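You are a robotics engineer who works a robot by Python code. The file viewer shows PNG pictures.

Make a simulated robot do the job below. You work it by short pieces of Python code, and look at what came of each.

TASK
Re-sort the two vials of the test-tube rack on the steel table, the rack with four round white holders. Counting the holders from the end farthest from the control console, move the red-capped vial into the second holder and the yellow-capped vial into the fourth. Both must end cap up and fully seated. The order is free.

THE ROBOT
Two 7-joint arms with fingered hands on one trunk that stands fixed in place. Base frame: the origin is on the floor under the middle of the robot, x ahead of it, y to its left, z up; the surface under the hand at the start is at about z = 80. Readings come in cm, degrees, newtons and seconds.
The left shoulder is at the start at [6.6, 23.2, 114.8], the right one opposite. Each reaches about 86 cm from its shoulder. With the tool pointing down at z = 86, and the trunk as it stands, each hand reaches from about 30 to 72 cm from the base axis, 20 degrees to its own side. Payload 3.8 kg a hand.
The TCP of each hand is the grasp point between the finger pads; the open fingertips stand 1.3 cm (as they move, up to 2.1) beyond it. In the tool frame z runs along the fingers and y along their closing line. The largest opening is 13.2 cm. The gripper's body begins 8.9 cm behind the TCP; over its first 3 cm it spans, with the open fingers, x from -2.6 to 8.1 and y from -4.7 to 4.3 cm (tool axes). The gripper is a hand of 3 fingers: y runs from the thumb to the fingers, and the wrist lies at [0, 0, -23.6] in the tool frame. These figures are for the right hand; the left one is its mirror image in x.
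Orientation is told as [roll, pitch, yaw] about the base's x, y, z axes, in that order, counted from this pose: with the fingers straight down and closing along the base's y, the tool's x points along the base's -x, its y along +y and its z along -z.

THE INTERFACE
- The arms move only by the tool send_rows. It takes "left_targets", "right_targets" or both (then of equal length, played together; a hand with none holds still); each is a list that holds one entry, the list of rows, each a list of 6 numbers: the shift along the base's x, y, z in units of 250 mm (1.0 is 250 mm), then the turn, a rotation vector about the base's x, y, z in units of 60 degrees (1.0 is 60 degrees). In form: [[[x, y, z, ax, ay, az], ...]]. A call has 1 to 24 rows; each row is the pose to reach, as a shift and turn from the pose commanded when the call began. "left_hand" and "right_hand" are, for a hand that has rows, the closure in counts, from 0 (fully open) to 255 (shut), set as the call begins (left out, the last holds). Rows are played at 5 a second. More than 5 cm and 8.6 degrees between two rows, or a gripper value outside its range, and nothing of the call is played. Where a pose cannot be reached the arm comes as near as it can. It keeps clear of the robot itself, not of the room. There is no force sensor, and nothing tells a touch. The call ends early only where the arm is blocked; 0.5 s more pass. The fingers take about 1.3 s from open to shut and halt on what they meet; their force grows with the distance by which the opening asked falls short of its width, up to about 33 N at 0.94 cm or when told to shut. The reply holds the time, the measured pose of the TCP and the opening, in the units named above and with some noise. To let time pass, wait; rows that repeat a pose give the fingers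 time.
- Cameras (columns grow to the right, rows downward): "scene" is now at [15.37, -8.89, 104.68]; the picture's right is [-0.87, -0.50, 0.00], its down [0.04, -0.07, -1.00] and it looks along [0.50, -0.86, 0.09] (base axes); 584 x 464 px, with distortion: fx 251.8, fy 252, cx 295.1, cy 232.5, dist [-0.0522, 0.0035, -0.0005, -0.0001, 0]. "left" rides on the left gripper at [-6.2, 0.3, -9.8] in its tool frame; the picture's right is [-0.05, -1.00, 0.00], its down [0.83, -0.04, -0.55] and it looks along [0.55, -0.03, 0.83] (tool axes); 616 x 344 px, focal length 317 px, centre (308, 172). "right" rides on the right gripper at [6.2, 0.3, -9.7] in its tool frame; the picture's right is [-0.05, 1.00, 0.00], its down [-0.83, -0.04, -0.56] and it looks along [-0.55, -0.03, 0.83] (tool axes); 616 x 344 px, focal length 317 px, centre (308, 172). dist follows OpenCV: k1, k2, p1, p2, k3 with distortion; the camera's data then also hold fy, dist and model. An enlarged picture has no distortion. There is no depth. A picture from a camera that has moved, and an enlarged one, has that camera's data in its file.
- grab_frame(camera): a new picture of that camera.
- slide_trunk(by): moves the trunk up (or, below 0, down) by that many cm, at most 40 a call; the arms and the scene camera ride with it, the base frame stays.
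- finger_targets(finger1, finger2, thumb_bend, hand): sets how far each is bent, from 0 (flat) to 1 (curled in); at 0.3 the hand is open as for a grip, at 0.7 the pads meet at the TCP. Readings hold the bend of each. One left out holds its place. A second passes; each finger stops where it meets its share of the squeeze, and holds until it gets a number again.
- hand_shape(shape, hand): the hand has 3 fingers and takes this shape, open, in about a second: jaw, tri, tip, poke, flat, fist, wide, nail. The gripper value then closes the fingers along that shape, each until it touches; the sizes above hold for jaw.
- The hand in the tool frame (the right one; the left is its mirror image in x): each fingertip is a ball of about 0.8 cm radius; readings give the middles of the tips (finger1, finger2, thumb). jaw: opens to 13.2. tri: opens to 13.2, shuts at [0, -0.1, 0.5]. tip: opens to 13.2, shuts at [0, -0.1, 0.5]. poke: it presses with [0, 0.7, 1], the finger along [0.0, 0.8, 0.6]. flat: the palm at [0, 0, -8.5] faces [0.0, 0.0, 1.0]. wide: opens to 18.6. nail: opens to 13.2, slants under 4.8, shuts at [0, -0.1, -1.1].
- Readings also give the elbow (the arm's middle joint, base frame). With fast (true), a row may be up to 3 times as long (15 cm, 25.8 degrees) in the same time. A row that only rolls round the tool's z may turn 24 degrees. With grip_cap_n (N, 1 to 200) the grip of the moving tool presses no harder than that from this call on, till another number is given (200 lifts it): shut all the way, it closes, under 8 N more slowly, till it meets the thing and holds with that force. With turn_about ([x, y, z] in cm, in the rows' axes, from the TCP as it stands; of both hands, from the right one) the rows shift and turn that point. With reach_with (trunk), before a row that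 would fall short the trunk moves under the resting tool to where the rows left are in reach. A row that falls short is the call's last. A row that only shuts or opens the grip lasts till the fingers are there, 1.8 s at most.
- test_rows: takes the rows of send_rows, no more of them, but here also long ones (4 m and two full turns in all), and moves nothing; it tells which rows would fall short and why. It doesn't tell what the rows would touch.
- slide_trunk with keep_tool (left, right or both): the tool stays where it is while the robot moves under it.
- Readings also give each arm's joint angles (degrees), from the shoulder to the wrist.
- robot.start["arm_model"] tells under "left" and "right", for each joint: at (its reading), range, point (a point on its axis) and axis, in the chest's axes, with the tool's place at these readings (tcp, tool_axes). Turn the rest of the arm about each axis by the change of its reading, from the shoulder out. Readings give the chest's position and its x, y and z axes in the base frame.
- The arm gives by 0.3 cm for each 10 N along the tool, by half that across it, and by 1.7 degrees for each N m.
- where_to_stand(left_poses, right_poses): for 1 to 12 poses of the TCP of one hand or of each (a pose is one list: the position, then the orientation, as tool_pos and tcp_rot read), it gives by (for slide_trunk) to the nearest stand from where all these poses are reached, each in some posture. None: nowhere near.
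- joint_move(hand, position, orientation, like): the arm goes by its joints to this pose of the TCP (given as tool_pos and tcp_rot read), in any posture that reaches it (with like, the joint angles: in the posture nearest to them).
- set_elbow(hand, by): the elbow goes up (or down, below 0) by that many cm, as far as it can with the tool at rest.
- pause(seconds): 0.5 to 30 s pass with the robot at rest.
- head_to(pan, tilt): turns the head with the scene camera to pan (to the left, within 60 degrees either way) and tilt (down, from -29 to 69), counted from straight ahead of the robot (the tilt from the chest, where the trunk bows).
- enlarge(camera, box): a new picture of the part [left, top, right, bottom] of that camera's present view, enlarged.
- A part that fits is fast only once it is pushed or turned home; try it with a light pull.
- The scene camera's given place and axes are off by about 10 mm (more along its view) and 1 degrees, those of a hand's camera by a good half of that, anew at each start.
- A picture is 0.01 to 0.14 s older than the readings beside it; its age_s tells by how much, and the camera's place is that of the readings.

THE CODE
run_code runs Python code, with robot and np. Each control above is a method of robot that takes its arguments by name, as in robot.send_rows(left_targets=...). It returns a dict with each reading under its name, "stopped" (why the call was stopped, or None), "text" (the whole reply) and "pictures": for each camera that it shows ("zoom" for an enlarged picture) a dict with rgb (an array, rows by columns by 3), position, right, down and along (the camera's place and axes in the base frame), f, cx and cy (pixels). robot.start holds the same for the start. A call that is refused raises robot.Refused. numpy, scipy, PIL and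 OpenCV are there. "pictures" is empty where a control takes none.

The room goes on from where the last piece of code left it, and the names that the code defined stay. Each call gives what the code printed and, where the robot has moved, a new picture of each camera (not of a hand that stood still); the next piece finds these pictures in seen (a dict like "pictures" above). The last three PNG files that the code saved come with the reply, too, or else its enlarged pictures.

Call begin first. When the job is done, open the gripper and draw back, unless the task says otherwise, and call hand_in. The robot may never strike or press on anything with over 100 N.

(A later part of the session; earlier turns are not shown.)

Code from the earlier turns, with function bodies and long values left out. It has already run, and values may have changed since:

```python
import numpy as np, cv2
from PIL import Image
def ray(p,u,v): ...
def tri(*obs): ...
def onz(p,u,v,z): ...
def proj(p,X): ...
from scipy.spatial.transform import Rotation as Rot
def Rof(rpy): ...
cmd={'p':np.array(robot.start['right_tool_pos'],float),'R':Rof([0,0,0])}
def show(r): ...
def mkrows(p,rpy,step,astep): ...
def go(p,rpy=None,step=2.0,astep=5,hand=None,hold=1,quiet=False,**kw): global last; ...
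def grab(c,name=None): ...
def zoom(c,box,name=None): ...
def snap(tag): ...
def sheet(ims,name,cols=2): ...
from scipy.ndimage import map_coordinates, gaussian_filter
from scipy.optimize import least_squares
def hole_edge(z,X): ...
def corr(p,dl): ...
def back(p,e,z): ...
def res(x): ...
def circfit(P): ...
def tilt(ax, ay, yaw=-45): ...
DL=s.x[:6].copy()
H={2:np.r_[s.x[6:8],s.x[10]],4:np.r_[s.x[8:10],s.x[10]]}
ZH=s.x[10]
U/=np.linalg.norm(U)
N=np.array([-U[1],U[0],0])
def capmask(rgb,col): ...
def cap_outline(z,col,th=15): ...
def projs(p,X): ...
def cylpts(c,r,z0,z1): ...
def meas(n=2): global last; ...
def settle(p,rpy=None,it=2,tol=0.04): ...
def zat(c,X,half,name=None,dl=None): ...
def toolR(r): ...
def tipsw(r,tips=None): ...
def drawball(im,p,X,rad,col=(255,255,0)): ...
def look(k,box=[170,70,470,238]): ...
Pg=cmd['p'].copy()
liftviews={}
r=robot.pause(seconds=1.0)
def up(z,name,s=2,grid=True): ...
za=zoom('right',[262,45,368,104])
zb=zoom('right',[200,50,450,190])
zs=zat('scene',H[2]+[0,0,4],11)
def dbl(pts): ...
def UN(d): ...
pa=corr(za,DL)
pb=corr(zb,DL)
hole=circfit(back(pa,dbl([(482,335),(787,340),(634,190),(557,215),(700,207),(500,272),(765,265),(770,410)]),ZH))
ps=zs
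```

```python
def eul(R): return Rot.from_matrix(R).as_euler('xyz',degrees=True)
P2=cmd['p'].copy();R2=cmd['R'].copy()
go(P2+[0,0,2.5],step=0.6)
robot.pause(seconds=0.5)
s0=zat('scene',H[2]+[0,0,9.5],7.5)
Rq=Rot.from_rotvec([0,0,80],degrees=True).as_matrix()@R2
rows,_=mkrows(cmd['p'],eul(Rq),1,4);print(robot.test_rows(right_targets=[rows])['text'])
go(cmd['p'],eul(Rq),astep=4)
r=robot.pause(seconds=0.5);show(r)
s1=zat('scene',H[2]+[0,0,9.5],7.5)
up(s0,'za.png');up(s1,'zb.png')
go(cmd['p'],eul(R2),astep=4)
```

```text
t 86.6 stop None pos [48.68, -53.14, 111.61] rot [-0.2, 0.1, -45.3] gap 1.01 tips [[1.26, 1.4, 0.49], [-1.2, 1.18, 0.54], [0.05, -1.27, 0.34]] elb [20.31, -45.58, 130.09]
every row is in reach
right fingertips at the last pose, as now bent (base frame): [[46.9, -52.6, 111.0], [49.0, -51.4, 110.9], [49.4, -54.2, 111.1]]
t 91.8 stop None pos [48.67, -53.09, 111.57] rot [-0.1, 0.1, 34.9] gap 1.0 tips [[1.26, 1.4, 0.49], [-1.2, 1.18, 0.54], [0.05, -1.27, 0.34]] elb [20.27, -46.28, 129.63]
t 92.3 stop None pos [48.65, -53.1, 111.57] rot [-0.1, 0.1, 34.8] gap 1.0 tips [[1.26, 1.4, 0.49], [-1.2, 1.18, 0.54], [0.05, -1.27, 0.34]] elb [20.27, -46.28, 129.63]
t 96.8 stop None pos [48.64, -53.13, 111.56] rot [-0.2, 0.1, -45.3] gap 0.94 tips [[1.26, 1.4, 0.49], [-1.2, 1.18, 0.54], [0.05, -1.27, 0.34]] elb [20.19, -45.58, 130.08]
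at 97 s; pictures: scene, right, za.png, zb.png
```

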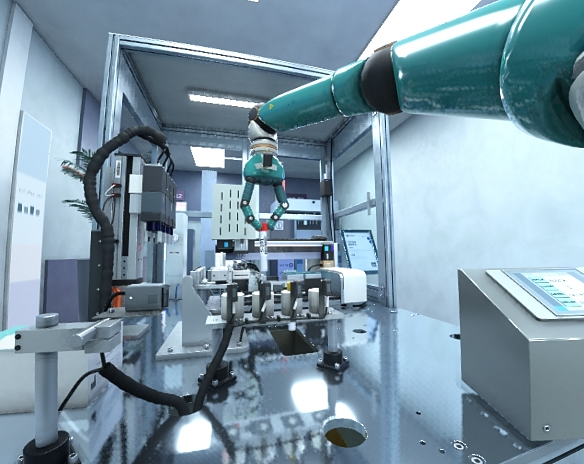

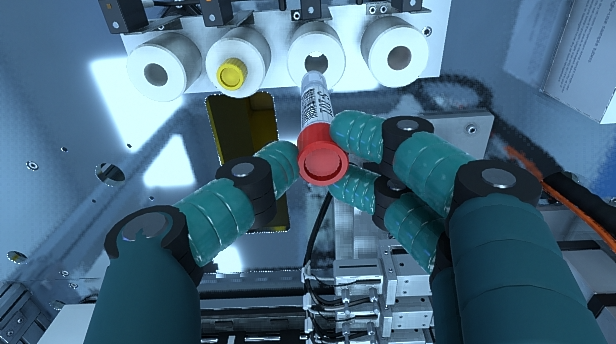

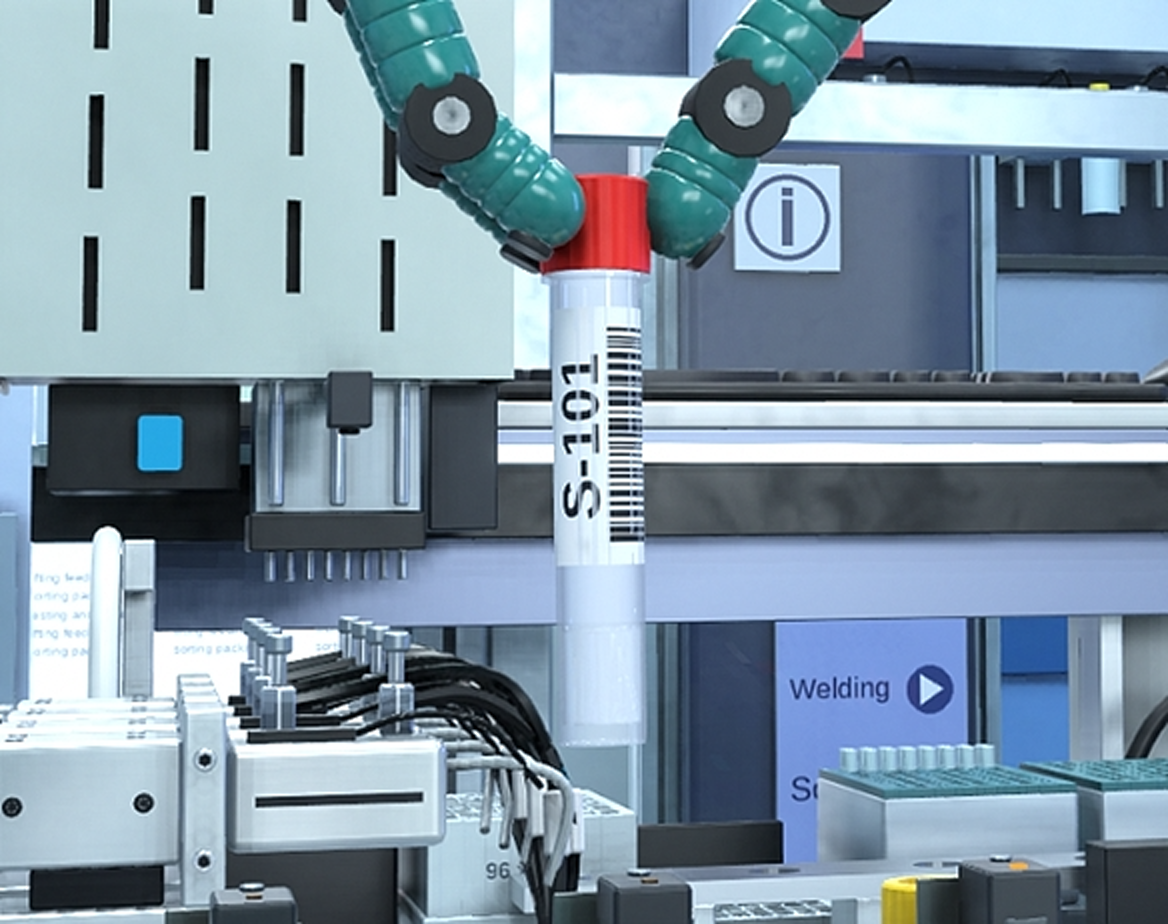

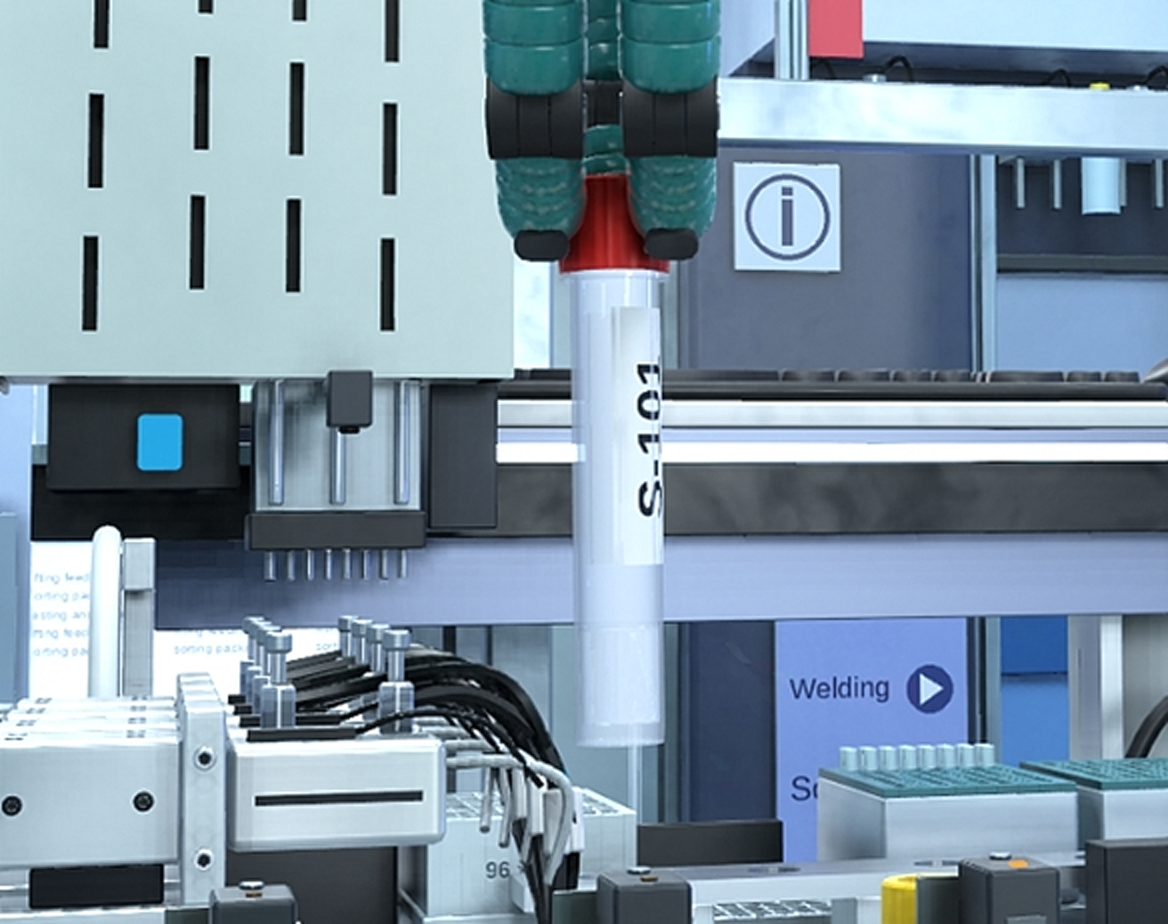

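```python
def lean(p,top,bot,X):
    los=X-p['position'];los[2]=0;los/=np.linalg.norm(los);rt=np.cross(los,[0,0,1])
    P=[]
    for uv in (top,bot):
        o,d=ray(p,*dbl(uv));P.append(o+d*((X-o)@los)/(d@los))
    d=P[1]-P[0];return (d@rt)/-d[2],rt,P
l0,rt,P=lean(s0,(595.5,270),(603,742),H[2]);print(np.degrees(l0),P)
l1,rt,P=lean(s1,(614,270),(620.5,742),H[2]);print(np.degrees(l1),P)
lref,_,_=lean(zs,(596,700),(594,920),H[2]);print('ref',np.degrees(lref))
Rz=Rot.from_rotvec([0,0,80],degrees=True).as_matrix()
A=np.array([[rt@U,rt@N],[rt@Rz@U,rt@Rz@N]]);ab=np.linalg.solve(A,[l0-lref,l1-lref]);print('lean U,N',np.degrees(ab))
axis=-np.array([0,0,1.])+ab[0]*U+ab[1]*N;axis/=np.linalg.norm(axis)
w=np.cross(axis,[0,0,-1.]);print(np.degrees(w))
Rn=Rot.from_rotvec(w).as_matrix()@R2
go(cmd['p'],eul(Rn))
go(P2+[0,0,-1.3]-0.05*N,step=0.5)
r=robot.pause(seconds=1.0);show(r);last=r
za=zoom('right',[262,45,368,104]);up(za,'za.png')
zs=zat('scene',H[2]+[0,0,4],11);up(zs,'zs.png')
```

```text
1.5305481765134528 [array([ 48.87558274, -53.02108847, 109.98027748]), array([ 48.69106206, -53.16127203, 101.30546719])]
1.3769004726509388 [array([ 48.60449965, -53.22703499, 109.95458755]), array([ 48.43837417, -53.35324341, 101.27306973])]
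ref 0.10279604364167459
lean U,N [-1.28342452  1.21535139]
[ 0.03396846 -1.76638985  0.        ]
t 97.4 stop None pos [48.65, -53.14, 111.58] rot [1.0, -1.2, -45.4] gap 0.95 tips [[1.26, 1.4, 0.49], [-1.2, 1.18, 0.54], [0.05, -1.27, 0.34]] elb [19.48, -46.39, 130.05]
t 99.5 stop None pos [48.79, -53.26, 107.68] rot [1.0, -1.2, -45.4] gap 0.98 tips [[1.26, 1.4, 0.49], [-1.2, 1.18, 0.54], [0.05, -1.27, 0.34]] elb [18.93, -47.26, 128.99]
t 100.5 stop None pos [48.8, -53.26, 107.7] rot [1.0, -1.2, -45.4] gap 0.98 tips [[1.26, 1.4, 0.49], [-1.2, 1.18, 0.54], [0.05, -1.27, 0.34]] elb [18.93, -47.26, 128.99]
at 101 s; pictures: scene, right, za.png, zs.png
```

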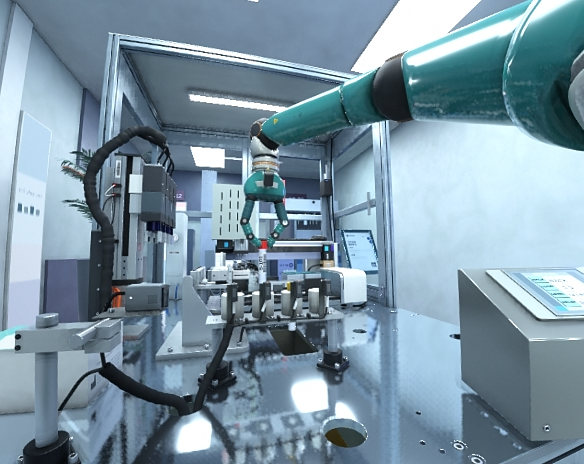

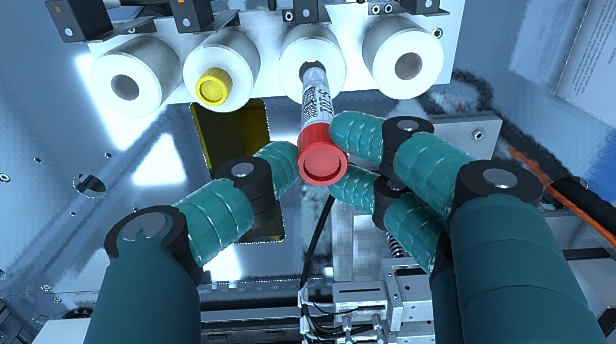

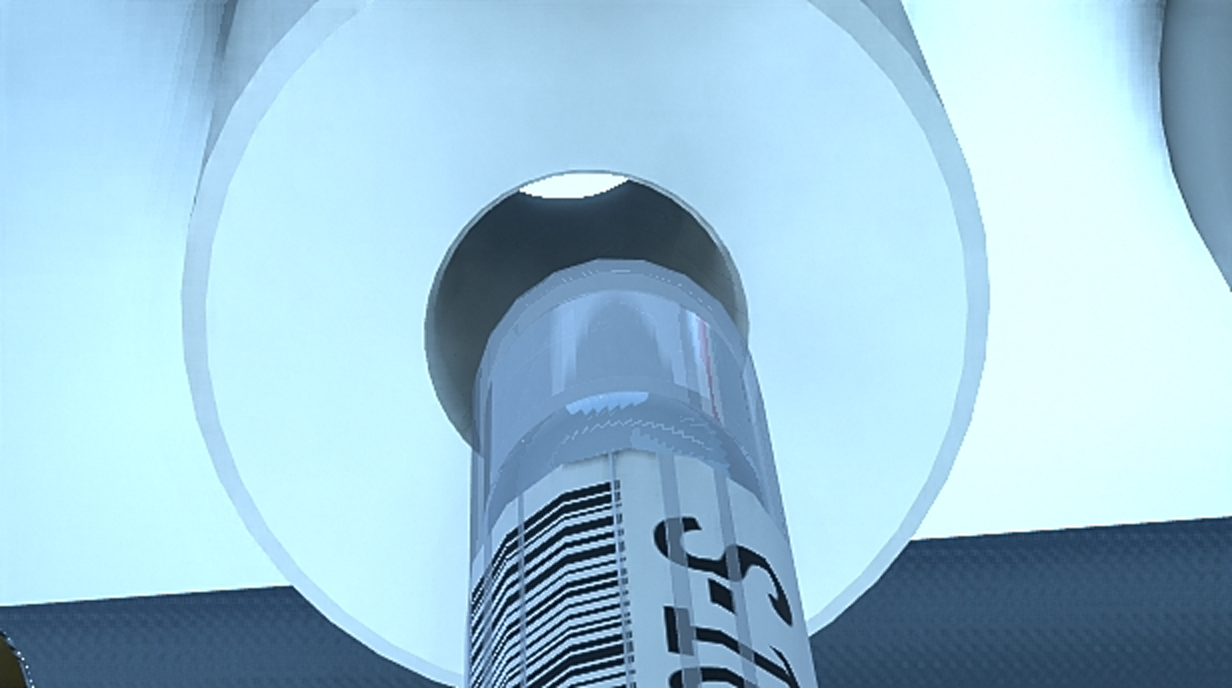

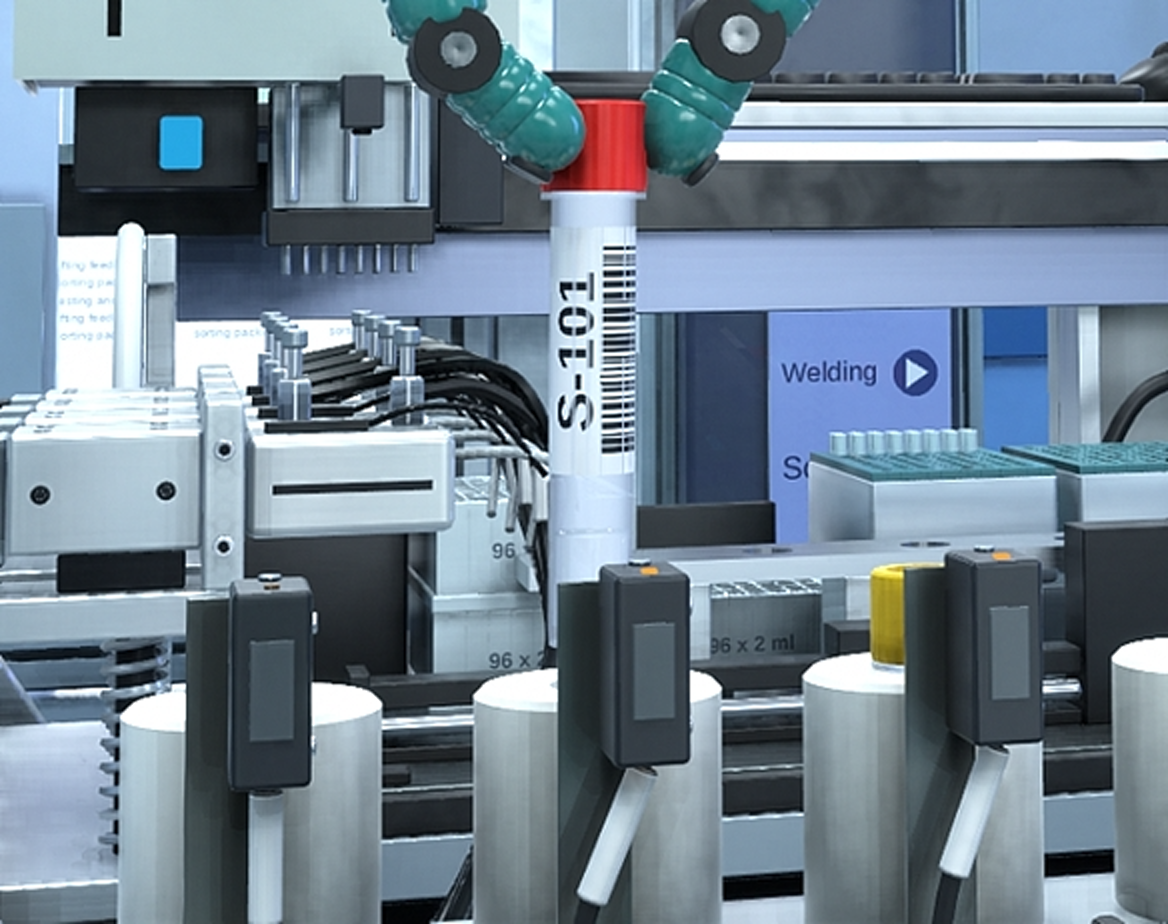

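```python
FOOT=dbl([(618,259),(590,261),(645,261),(553,272),(681,278),(520,298),(715,301),(490,338),(745,343)])
BOX=[262,45,368,104]
def holerim(z,c0,r0,a0=-175,a1=-5):
    g=gaussian_filter(z['rgb'].astype(float).mean(2),0.8);pts=[]
    for a in np.radians(np.linspace(a0,a1,35)):
        rr=np.arange(1.55*r0,0.5*r0,-0.25);xs=c0[0]+rr*np.cos(a);ys=c0[1]+rr*np.sin(a)
        ok=ys>1;rr,xs,ys=rr[ok],xs[ok],ys[ok]
        pr=map_coordinates(g,[ys,xs],order=1);gr=-np.gradient(pr)
        j=np.where(gr>2.0)[0]
        if len(j)==0: continue
        j=j[0];j=j+np.argmax(gr[j:j+8]);pts.append([xs[j],ys[j]])
    return np.array(pts)
def offset(k,hfoot,z=None,name='za.png',a0=-175,a1=-5):
    z=zoom('right',BOX) if z is None else z
    p=corr(z,DL);c0=proj(p,H[k]);r0=p['f']*0.92/((H[k]-p['position'])@p['along'])
    e=holerim(z,c0,r0,a0,a1);P=back(p,e,ZH)
    q=least_squares(lambda x:np.linalg.norm(P[:,:2]-x,axis=1)-0.92,H[k][:2],loss='cauchy',f_scale=0.01)
    F=back(p,FOOT,ZH+hfoot)
    f=least_squares(lambda x:np.linalg.norm(F[:,:2]-x,axis=1)-0.775,H[k][:2]).x
    d=np.r_[f-q.x,0]
    im=cv2.resize(z['rgb'],None,fx=2,fy=2,interpolation=cv2.INTER_CUBIC)
    for w in projs(p,cylpts(q.x,0.92,ZH,ZH)): cv2.circle(im,tuple(np.round(2*w+0.5).astype(int)),2,(255,0,255),-1)
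    for w in projs(p,cylpts(f,0.775,ZH,ZH)): cv2.circle(im,tuple(np.round(2*w+0.5).astype(int)),2,(255,255,0),-1)
    for w in FOOT: cv2.circle(im,tuple(np.round(2*w+0.5).astype(int)),2,(255,0,0),-1)
    Image.fromarray(im).save(name)
    print('hole',q.x.round(2),'inl',(abs(q.fun)<0.02).sum(),'/',len(q.fun),'foot-hole UN',UN(d));return d
d=offset(2,0.75,za)
go(cmd['p']-d+[0,0,-0.3],step=0.2,hold=3)
r=robot.pause(seconds=0.5);show(r)
d=offset(2,0.45)
zs=zat('scene',H[2]+[0,0,1],5);up(zs,'zs.png',1.5)
```

```text
hole [ 48.74 -52.95] inl 35 / 35 foot-hole UN [ 0.118 -0.149]
t 101.6 stop None pos [48.5, -53.23, 107.4] rot [1.1, -1.1, -45.2] gap 0.98 tips [[1.26, 1.4, 0.49], [-1.2, 1.18, 0.54], [0.05, -1.27, 0.34]] elb [18.28, -47.65, 129.32]
t 102.1 stop None pos [48.5, -53.23, 107.39] rot [1.0, -1.4, -45.3] gap 0.97 tips [[1.26, 1.4, 0.49], [-1.2, 1.18, 0.54], [0.05, -1.27, 0.34]] elb [18.28, -47.65, 129.32]
hole [ 48.92 -53.09] inl 35 / 35 foot-hole UN [-0.086  0.081]
at 102 s; pictures: scene, right, za.png, zs.png
```

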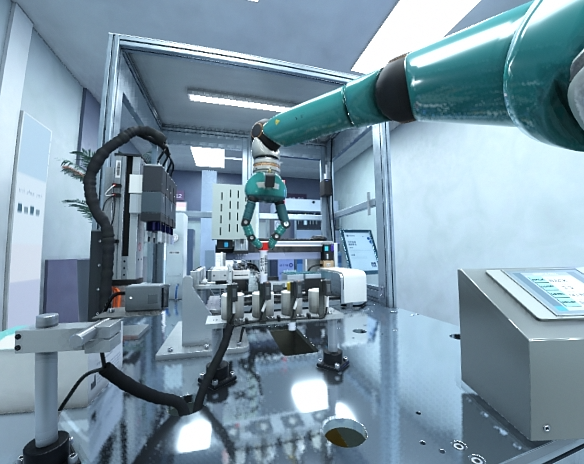

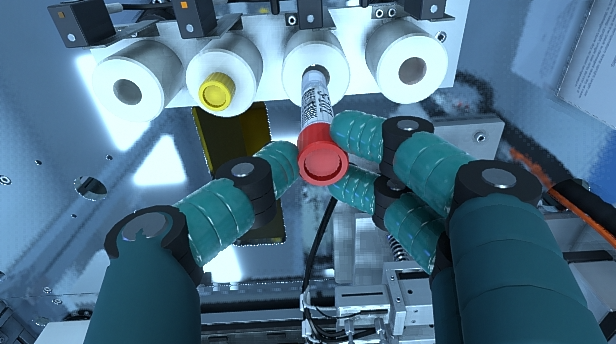

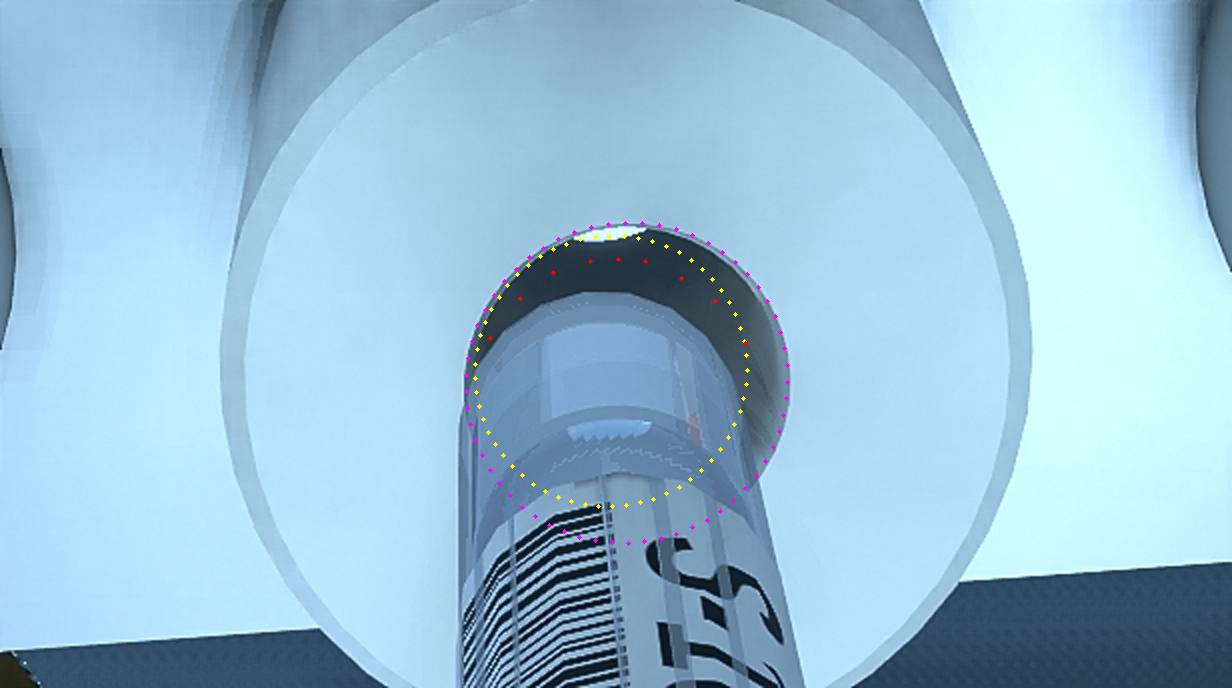

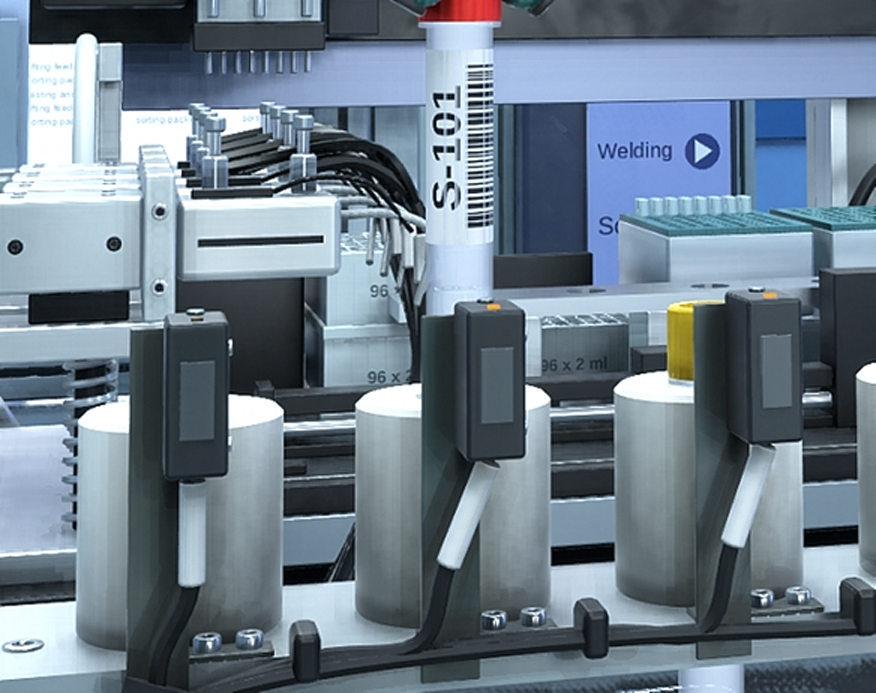

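```python
zb2=zoom('right',[200,50,450,190])
ov=np.dstack([zb['rgb'].mean(2),zb2['rgb'].mean(2),zb2['rgb'].mean(2)]).astype(np.uint8)
Image.fromarray(cv2.resize(ov,None,fx=2,fy=2,interpolation=cv2.INTER_CUBIC)).save('ov.png')
zs=zat('scene',H[2]+[0,0,5],11);up(zs,'zs.png')
r=robot.pause(seconds=2);show(r);print(r['right_bend'],r['chest position'])
d=offset(2,0.45)
```

```text
t 104.1 stop None pos [48.5, -53.23, 107.39] rot [1.0, -1.4, -45.3] gap 0.96 tips [[1.26, 1.4, 0.49], [-1.2, 1.18, 0.54], [0.05, -1.27, 0.34]] elb [18.28, -47.65, 129.32]
[0.66, 0.68, 0.67] [2.2, -0.02, 112.99]
hole [ 48.92 -53.09] inl 35 / 35 foot-hole UN [-0.084  0.081]
at 104 s; pictures: scene, ov.png, zs.png, za.png
```

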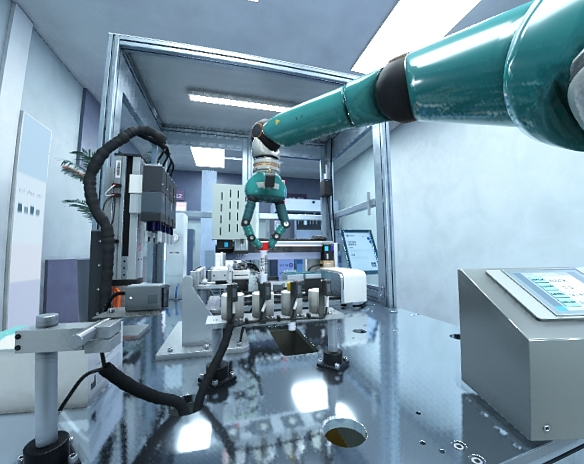

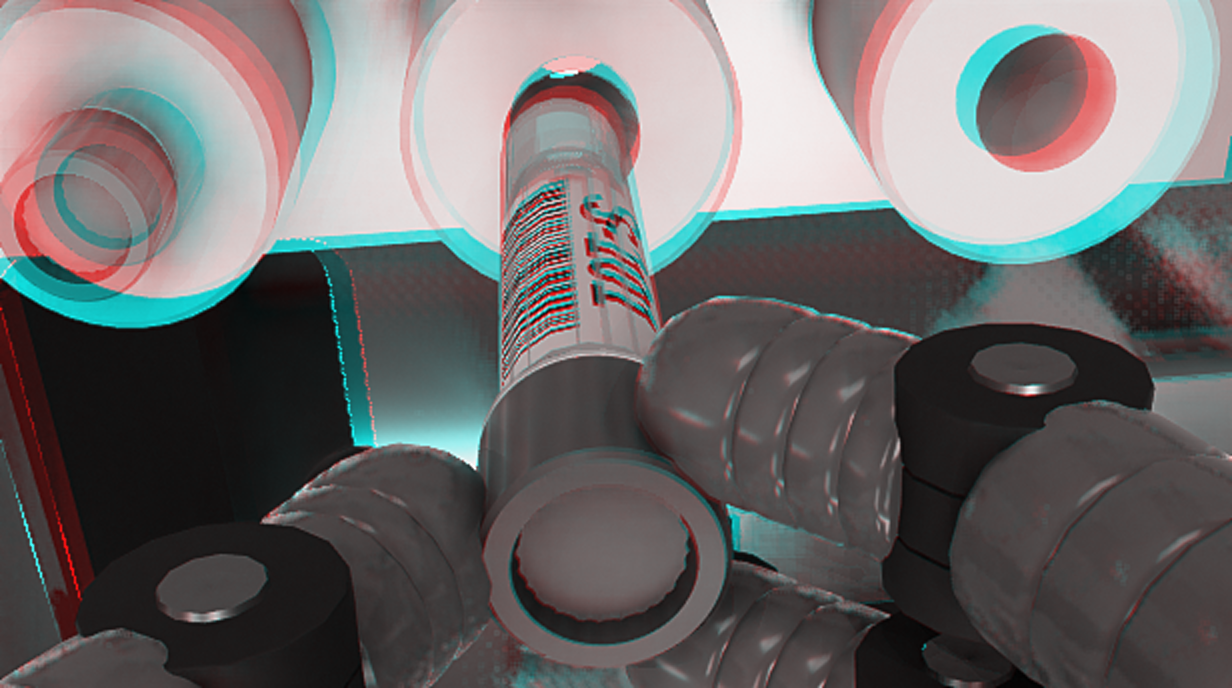

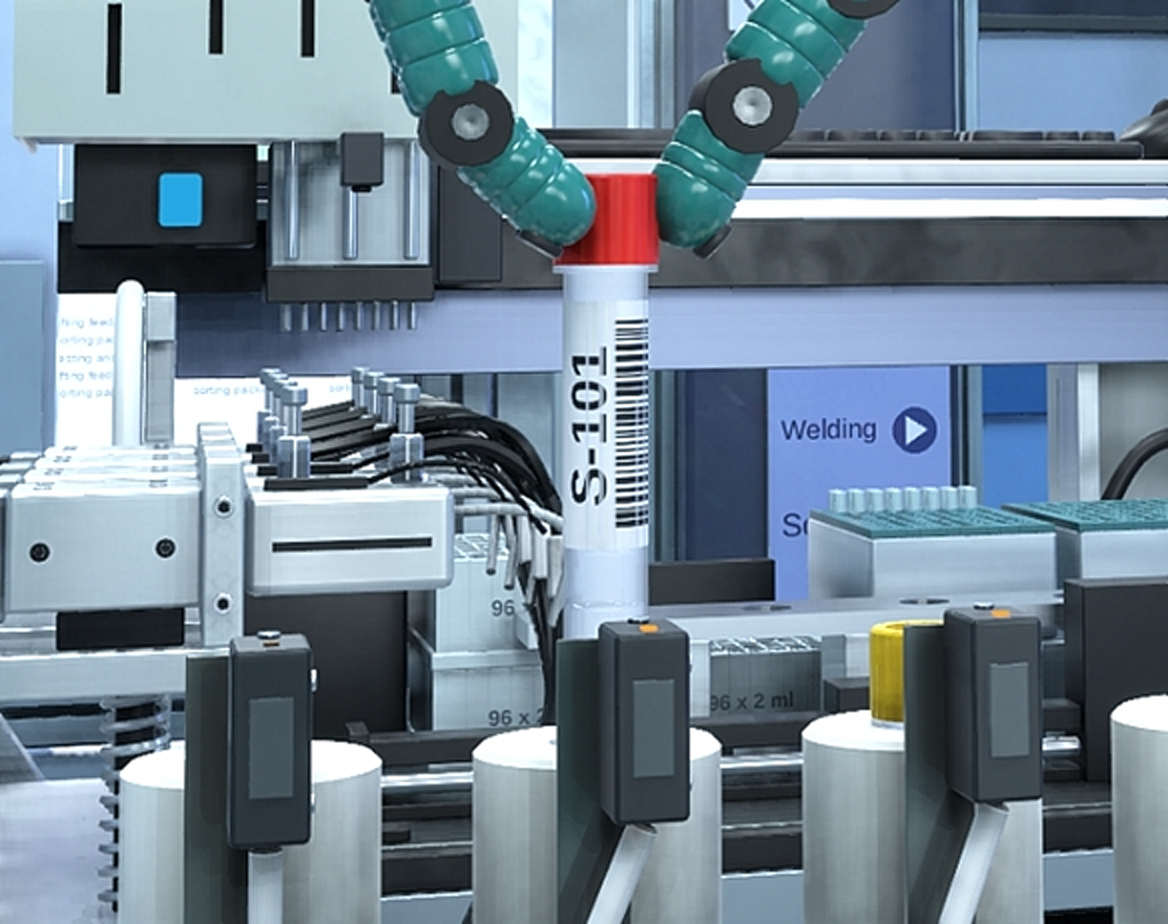

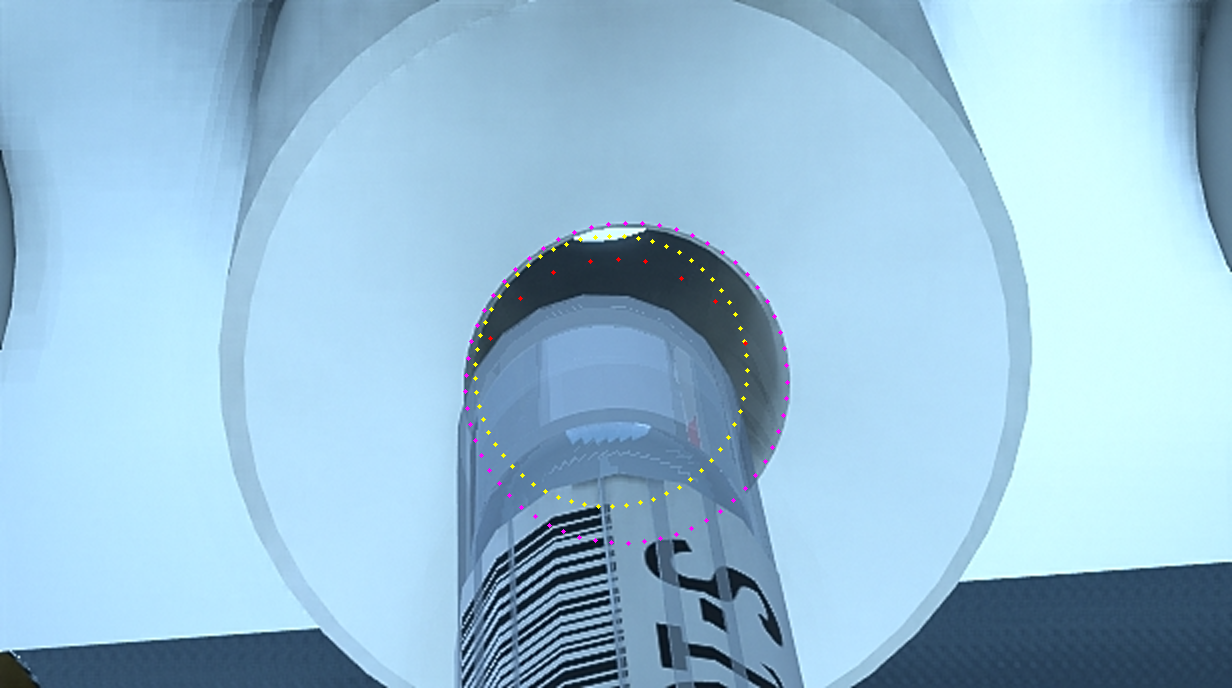

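```python
go(cmd['p']+[0,0,1.0],step=0.25,hold=2)
r=robot.pause(seconds=1);show(r);print(r['right_bend'],r['chest position'])
d=offset(2,1.45)
zs=zat('scene',H[2]+[0,0,5],11);up(zs,'zs.png')
```

```text
t 105.5 stop None pos [48.51, -53.08, 108.31] rot [1.0, -1.4, -45.3] gap 0.96 tips [[1.26, 1.4, 0.49], [-1.2, 1.18, 0.54], [0.05, -1.27, 0.34]] elb [18.33, -47.85, 129.4]
t 106.5 stop None pos [48.52, -53.07, 108.3] rot [1.0, -1.4, -45.3] gap 0.96 tips [[1.26, 1.4, 0.49], [-1.2, 1.18, 0.54], [0.05, -1.27, 0.34]] elb [18.33, -47.85, 129.4]
[0.66, 0.68, 0.67] [2.2, -0.02, 112.99]
hole [ 48.92 -53.13] inl 35 / 35 foot-hole UN [-0.059  0.127]
at 106 s; pictures: scene, right, za.png, zs.png
```

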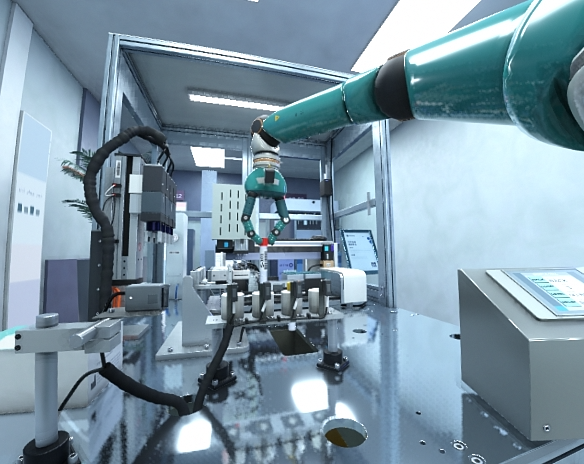

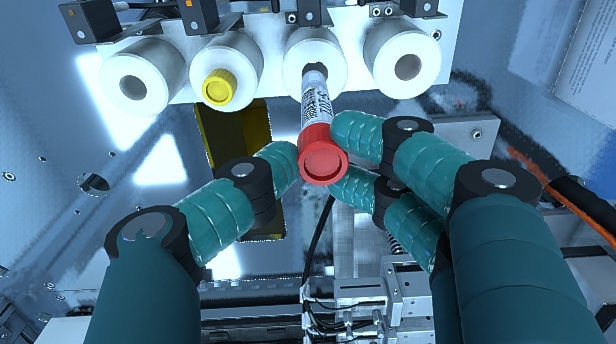

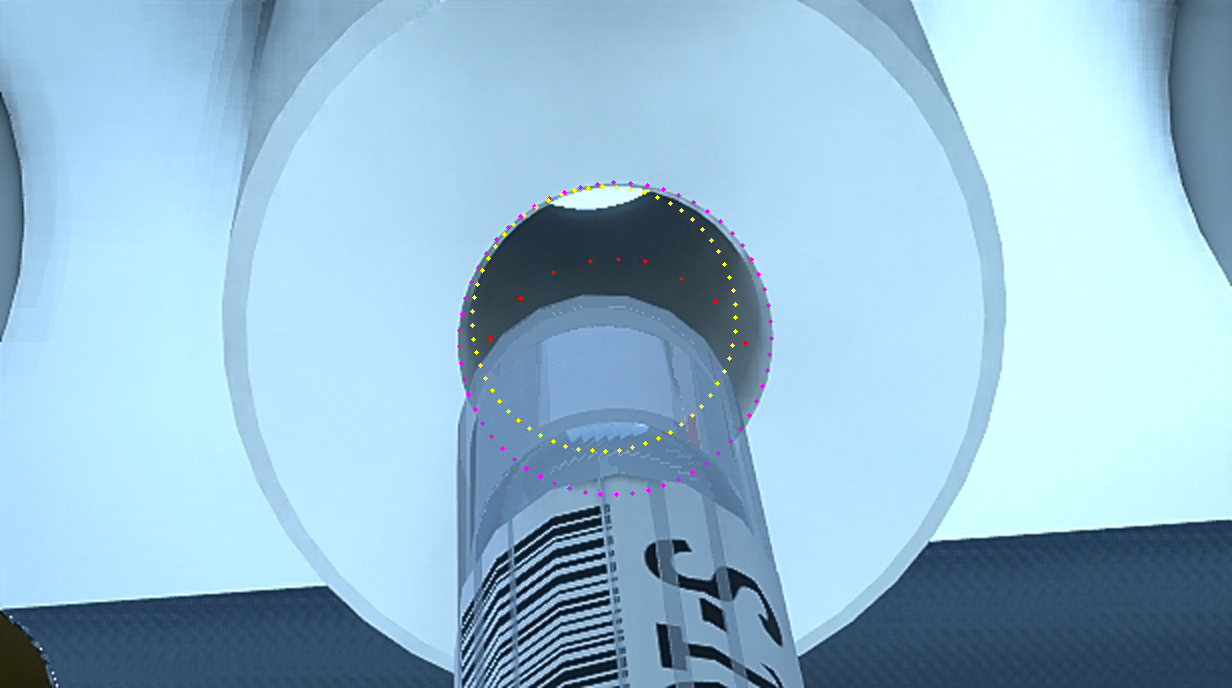

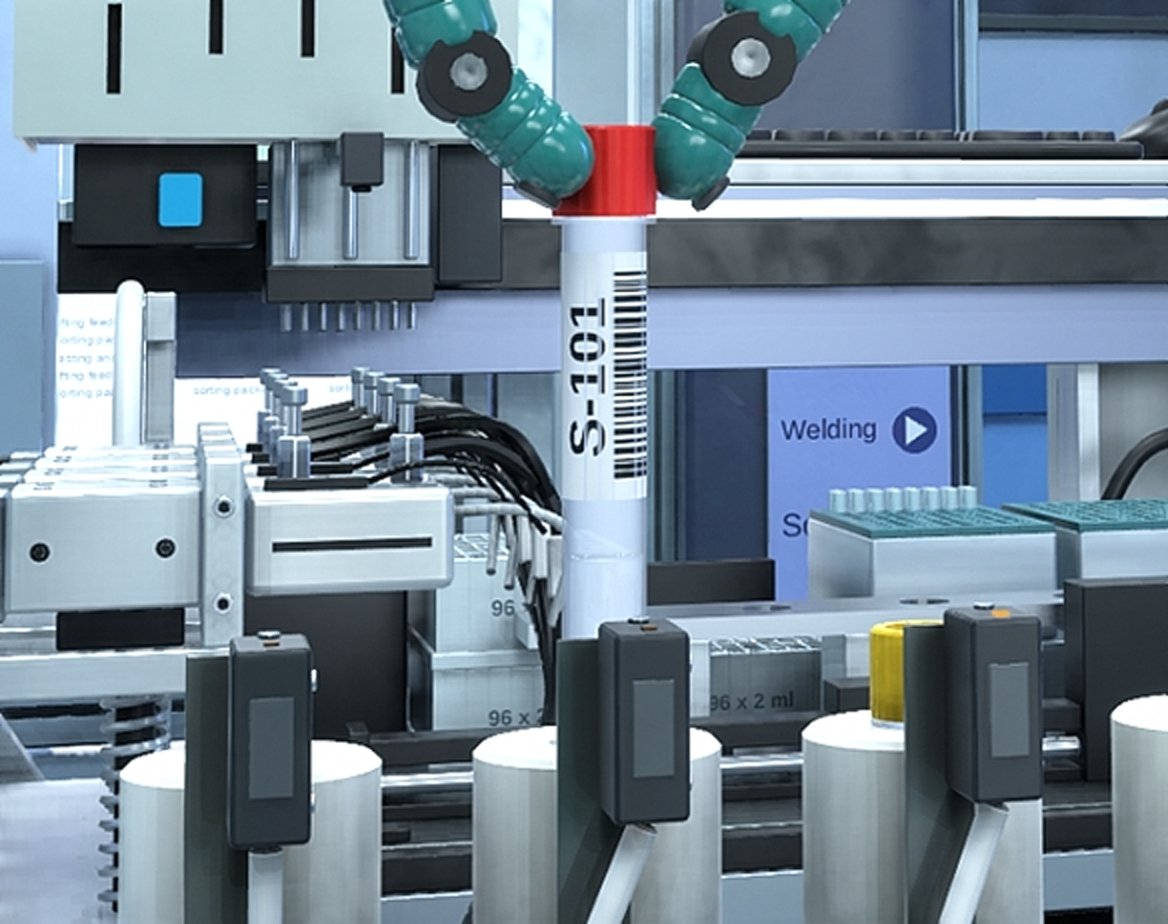

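```python
FOOT=FOOT+np.array([-14.5,35])/2
def rotfoot(du,dn):
    ax=-np.array([0,0,1.])+np.radians(du)*U+np.radians(dn)*N
    w=np.cross([0,0,-1.],ax/np.linalg.norm(ax))
    return eul(Rot.from_rotvec(w).as_matrix()@cmd['R'])
go(cmd['p']+0.08*U-0.1*N,rotfoot(0.45,1.1),hold=3)
r=robot.pause(seconds=0.5);show(r)
d=offset(2,1.4)
for i in range(2):
    if np.linalg.norm(d)<0.04: break
    go(cmd['p']-0.7*d,hold=3,quiet=True);r=robot.pause(seconds=0.5);show(r)
    d=offset(2,1.4)
zs=zat('scene',H[2]+[0,0,5],11);up(zs,'zs.png')
```

```text
t 107.3 stop None pos [48.69, -53.19, 108.41] rot [1.9, -0.1, -45.2] gap 1.01 tips [[1.26, 1.4, 0.49], [-1.2, 1.18, 0.54], [0.05, -1.27, 0.34]] elb [19.19, -47.54, 129.46]
t 107.8 stop None pos [48.69, -53.2, 108.41] rot [1.9, -0.1, -45.2] gap 1.01 tips [[1.26, 1.4, 0.49], [-1.2, 1.18, 0.54], [0.05, -1.27, 0.34]] elb [19.19, -47.54, 129.46]
hole [ 48.71 -52.97] inl 31 / 35 foot-hole UN [ 0.051 -0.028]
t 109.2 stop None pos [48.69, -53.2, 108.41] rot [1.9, -0.1, -45.2] gap 1.01 tips [[1.26, 1.4, 0.49], [-1.2, 1.18, 0.54], [0.05, -1.27, 0.34]] elb [19.19, -47.54, 129.46]
hole [ 48.7  -52.97] inl 31 / 35 foot-hole UN [ 0.046 -0.028]
t 110.6 stop None pos [48.69, -53.2, 108.41] rot [1.9, -0.1, -45.2] gap 1.01 tips [[1.26, 1.4, 0.49], [-1.2, 1.18, 0.54], [0.05, -1.27, 0.34]] elb [19.19, -47.54, 129.46]
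hole [ 48.71 -52.97] inl 31 / 35 foot-hole UN [ 0.048 -0.029]
at 111 s; pictures: scene, za.png, zs.png
```

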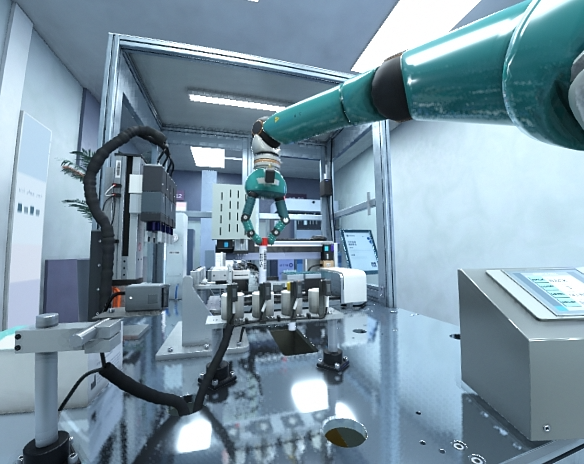

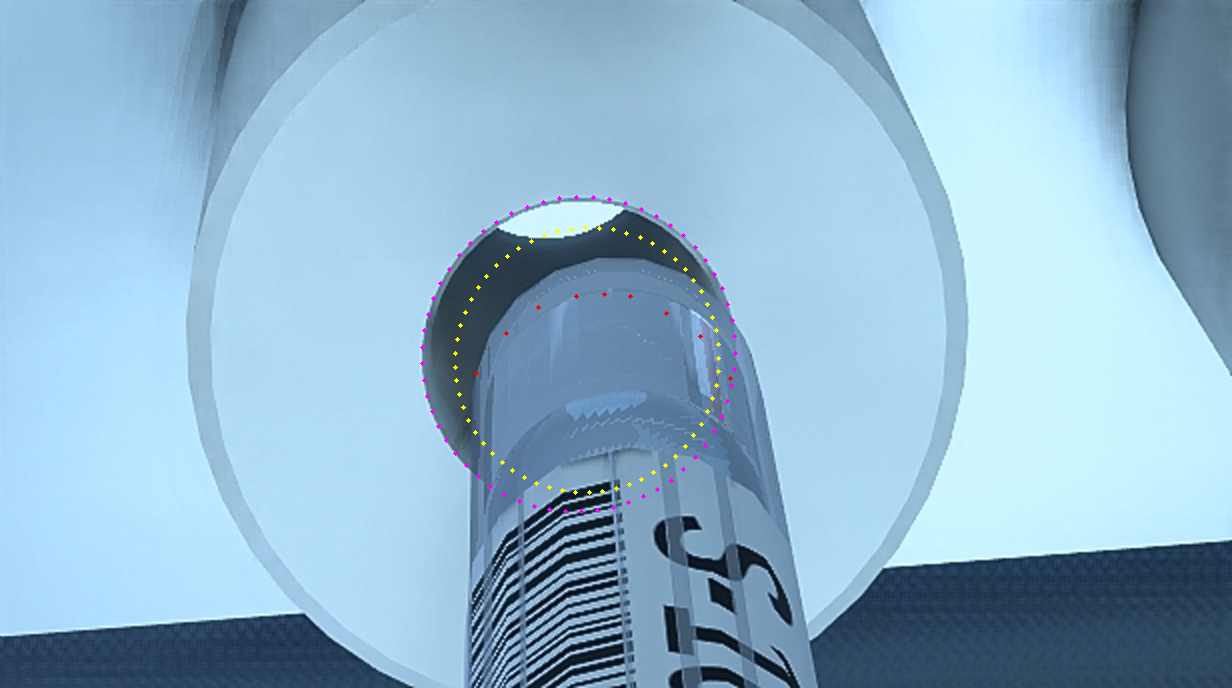

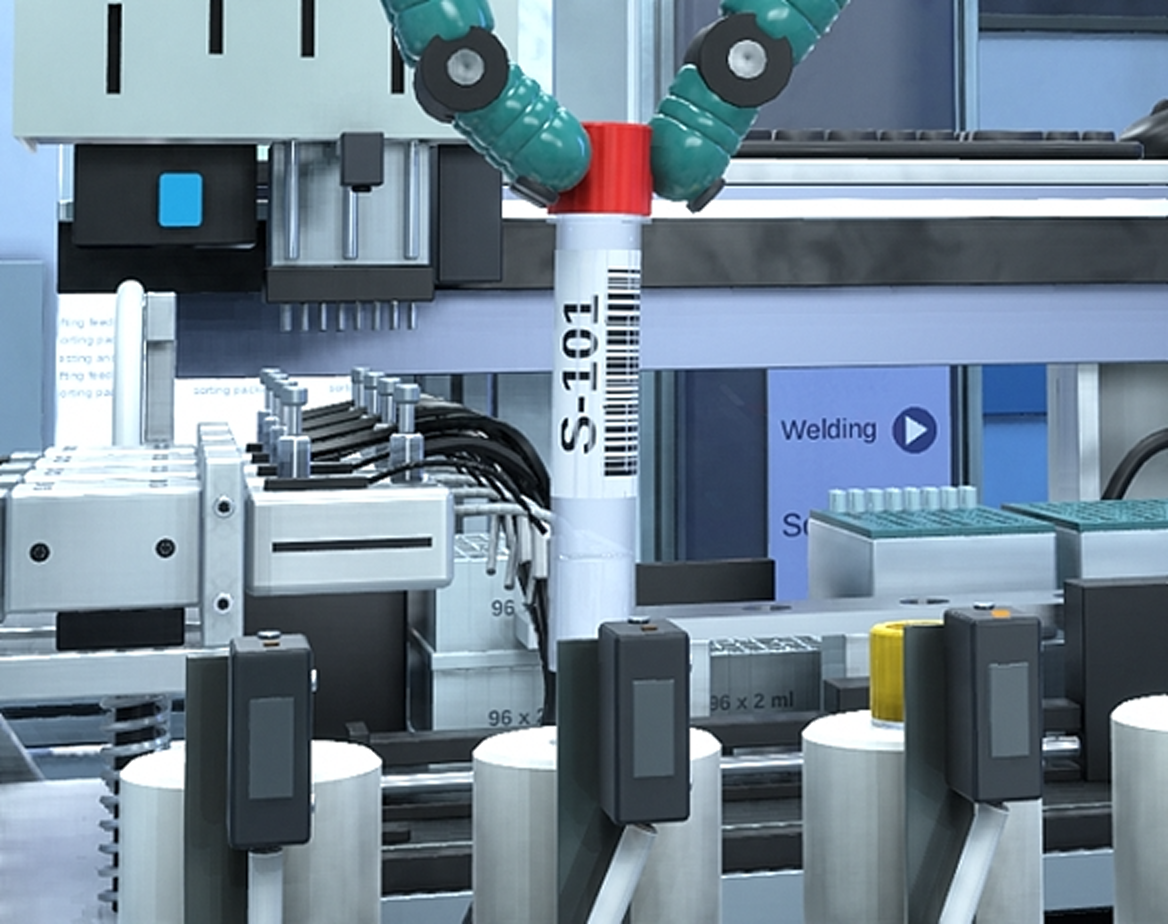

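```python
FOOTA=FOOT-np.array([-14.5,35])/2
ref=zoom('right',BOX)
def gray(z): return z['rgb'].astype(np.float32).mean(2)
TB=(245,235,395,290)
def track(z):
    t=gray(ref)[TB[1]:TB[3],TB[0]:TB[2]]
    m=cv2.matchTemplate(gray(z),t,cv2.TM_CCOEFF_NORMED);_,mx,_,loc=cv2.minMaxLoc(m)
    return np.array([loc[0]-TB[0],loc[1]-TB[1]],float),mx
def off(k,h,**kw):
    global FOOT
    z=zoom('right',BOX);sh,mx=track(z);FOOT=FOOTA+1.55*sh
    print('  label shift',sh,round(mx,2),end=' ')
    return offset(k,h,z,**kw)
go(cmd['p']+[0,0,-0.4]-0.03*U,rotfoot(-0.4,-0.7),hold=3,step=0.2,astep=0.4)
r=robot.pause(seconds=0.5);show(r)
d=off(2,1.0)
go(cmd['p']+[0,0,-0.4]-0.7*d,hold=3,step=0.15)
r=robot.pause(seconds=0.5);show(r)
d=off(2,0.6)
zs=zat('scene',H[2]+[0,0,5],11);up(zs,'zs.png')
```

```text
t 111.9 stop None pos [48.59, -53.18, 108.14] rot [1.1, -0.5, -45.2] gap 1.01 tips [[1.26, 1.4, 0.49], [-1.2, 1.18, 0.54], [0.05, -1.27, 0.34]] elb [18.64, -47.51, 129.06]
t 112.4 stop None pos [48.58, -53.19, 108.14] rot [1.1, -0.5, -45.2] gap 1.01 tips [[1.26, 1.4, 0.49], [-1.2, 1.18, 0.54], [0.05, -1.27, 0.34]] elb [18.64, -47.51, 129.06]
  label shift [0. 0.] 0.94 hole [ 48.77 -52.92] inl 35 / 35 foot-hole UN [-0.02   0.173]
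t 113.7 stop None pos [48.6, -53.21, 107.48] rot [1.1, -0.5, -45.2] gap 1.01 tips [[1.26, 1.4, 0.49], [-1.2, 1.18, 0.54], [0.05, -1.27, 0.34]] elb [18.77, -47.41, 129.55]
t 114.2 stop None pos [48.6, -53.21, 107.48] rot [1.1, -0.5, -45.2] gap 1.01 tips [[1.26, 1.4, 0.49], [-1.2, 1.18, 0.54], [0.05, -1.27, 0.34]] elb [18.77, -47.41, 129.55]
  label shift [0. 0.] 0.94 hole [ 48.83 -52.96] inl 35 / 35 foot-hole UN [-0.058  0.059]
at 114 s; pictures: scene, right, za.png, zs.png
```

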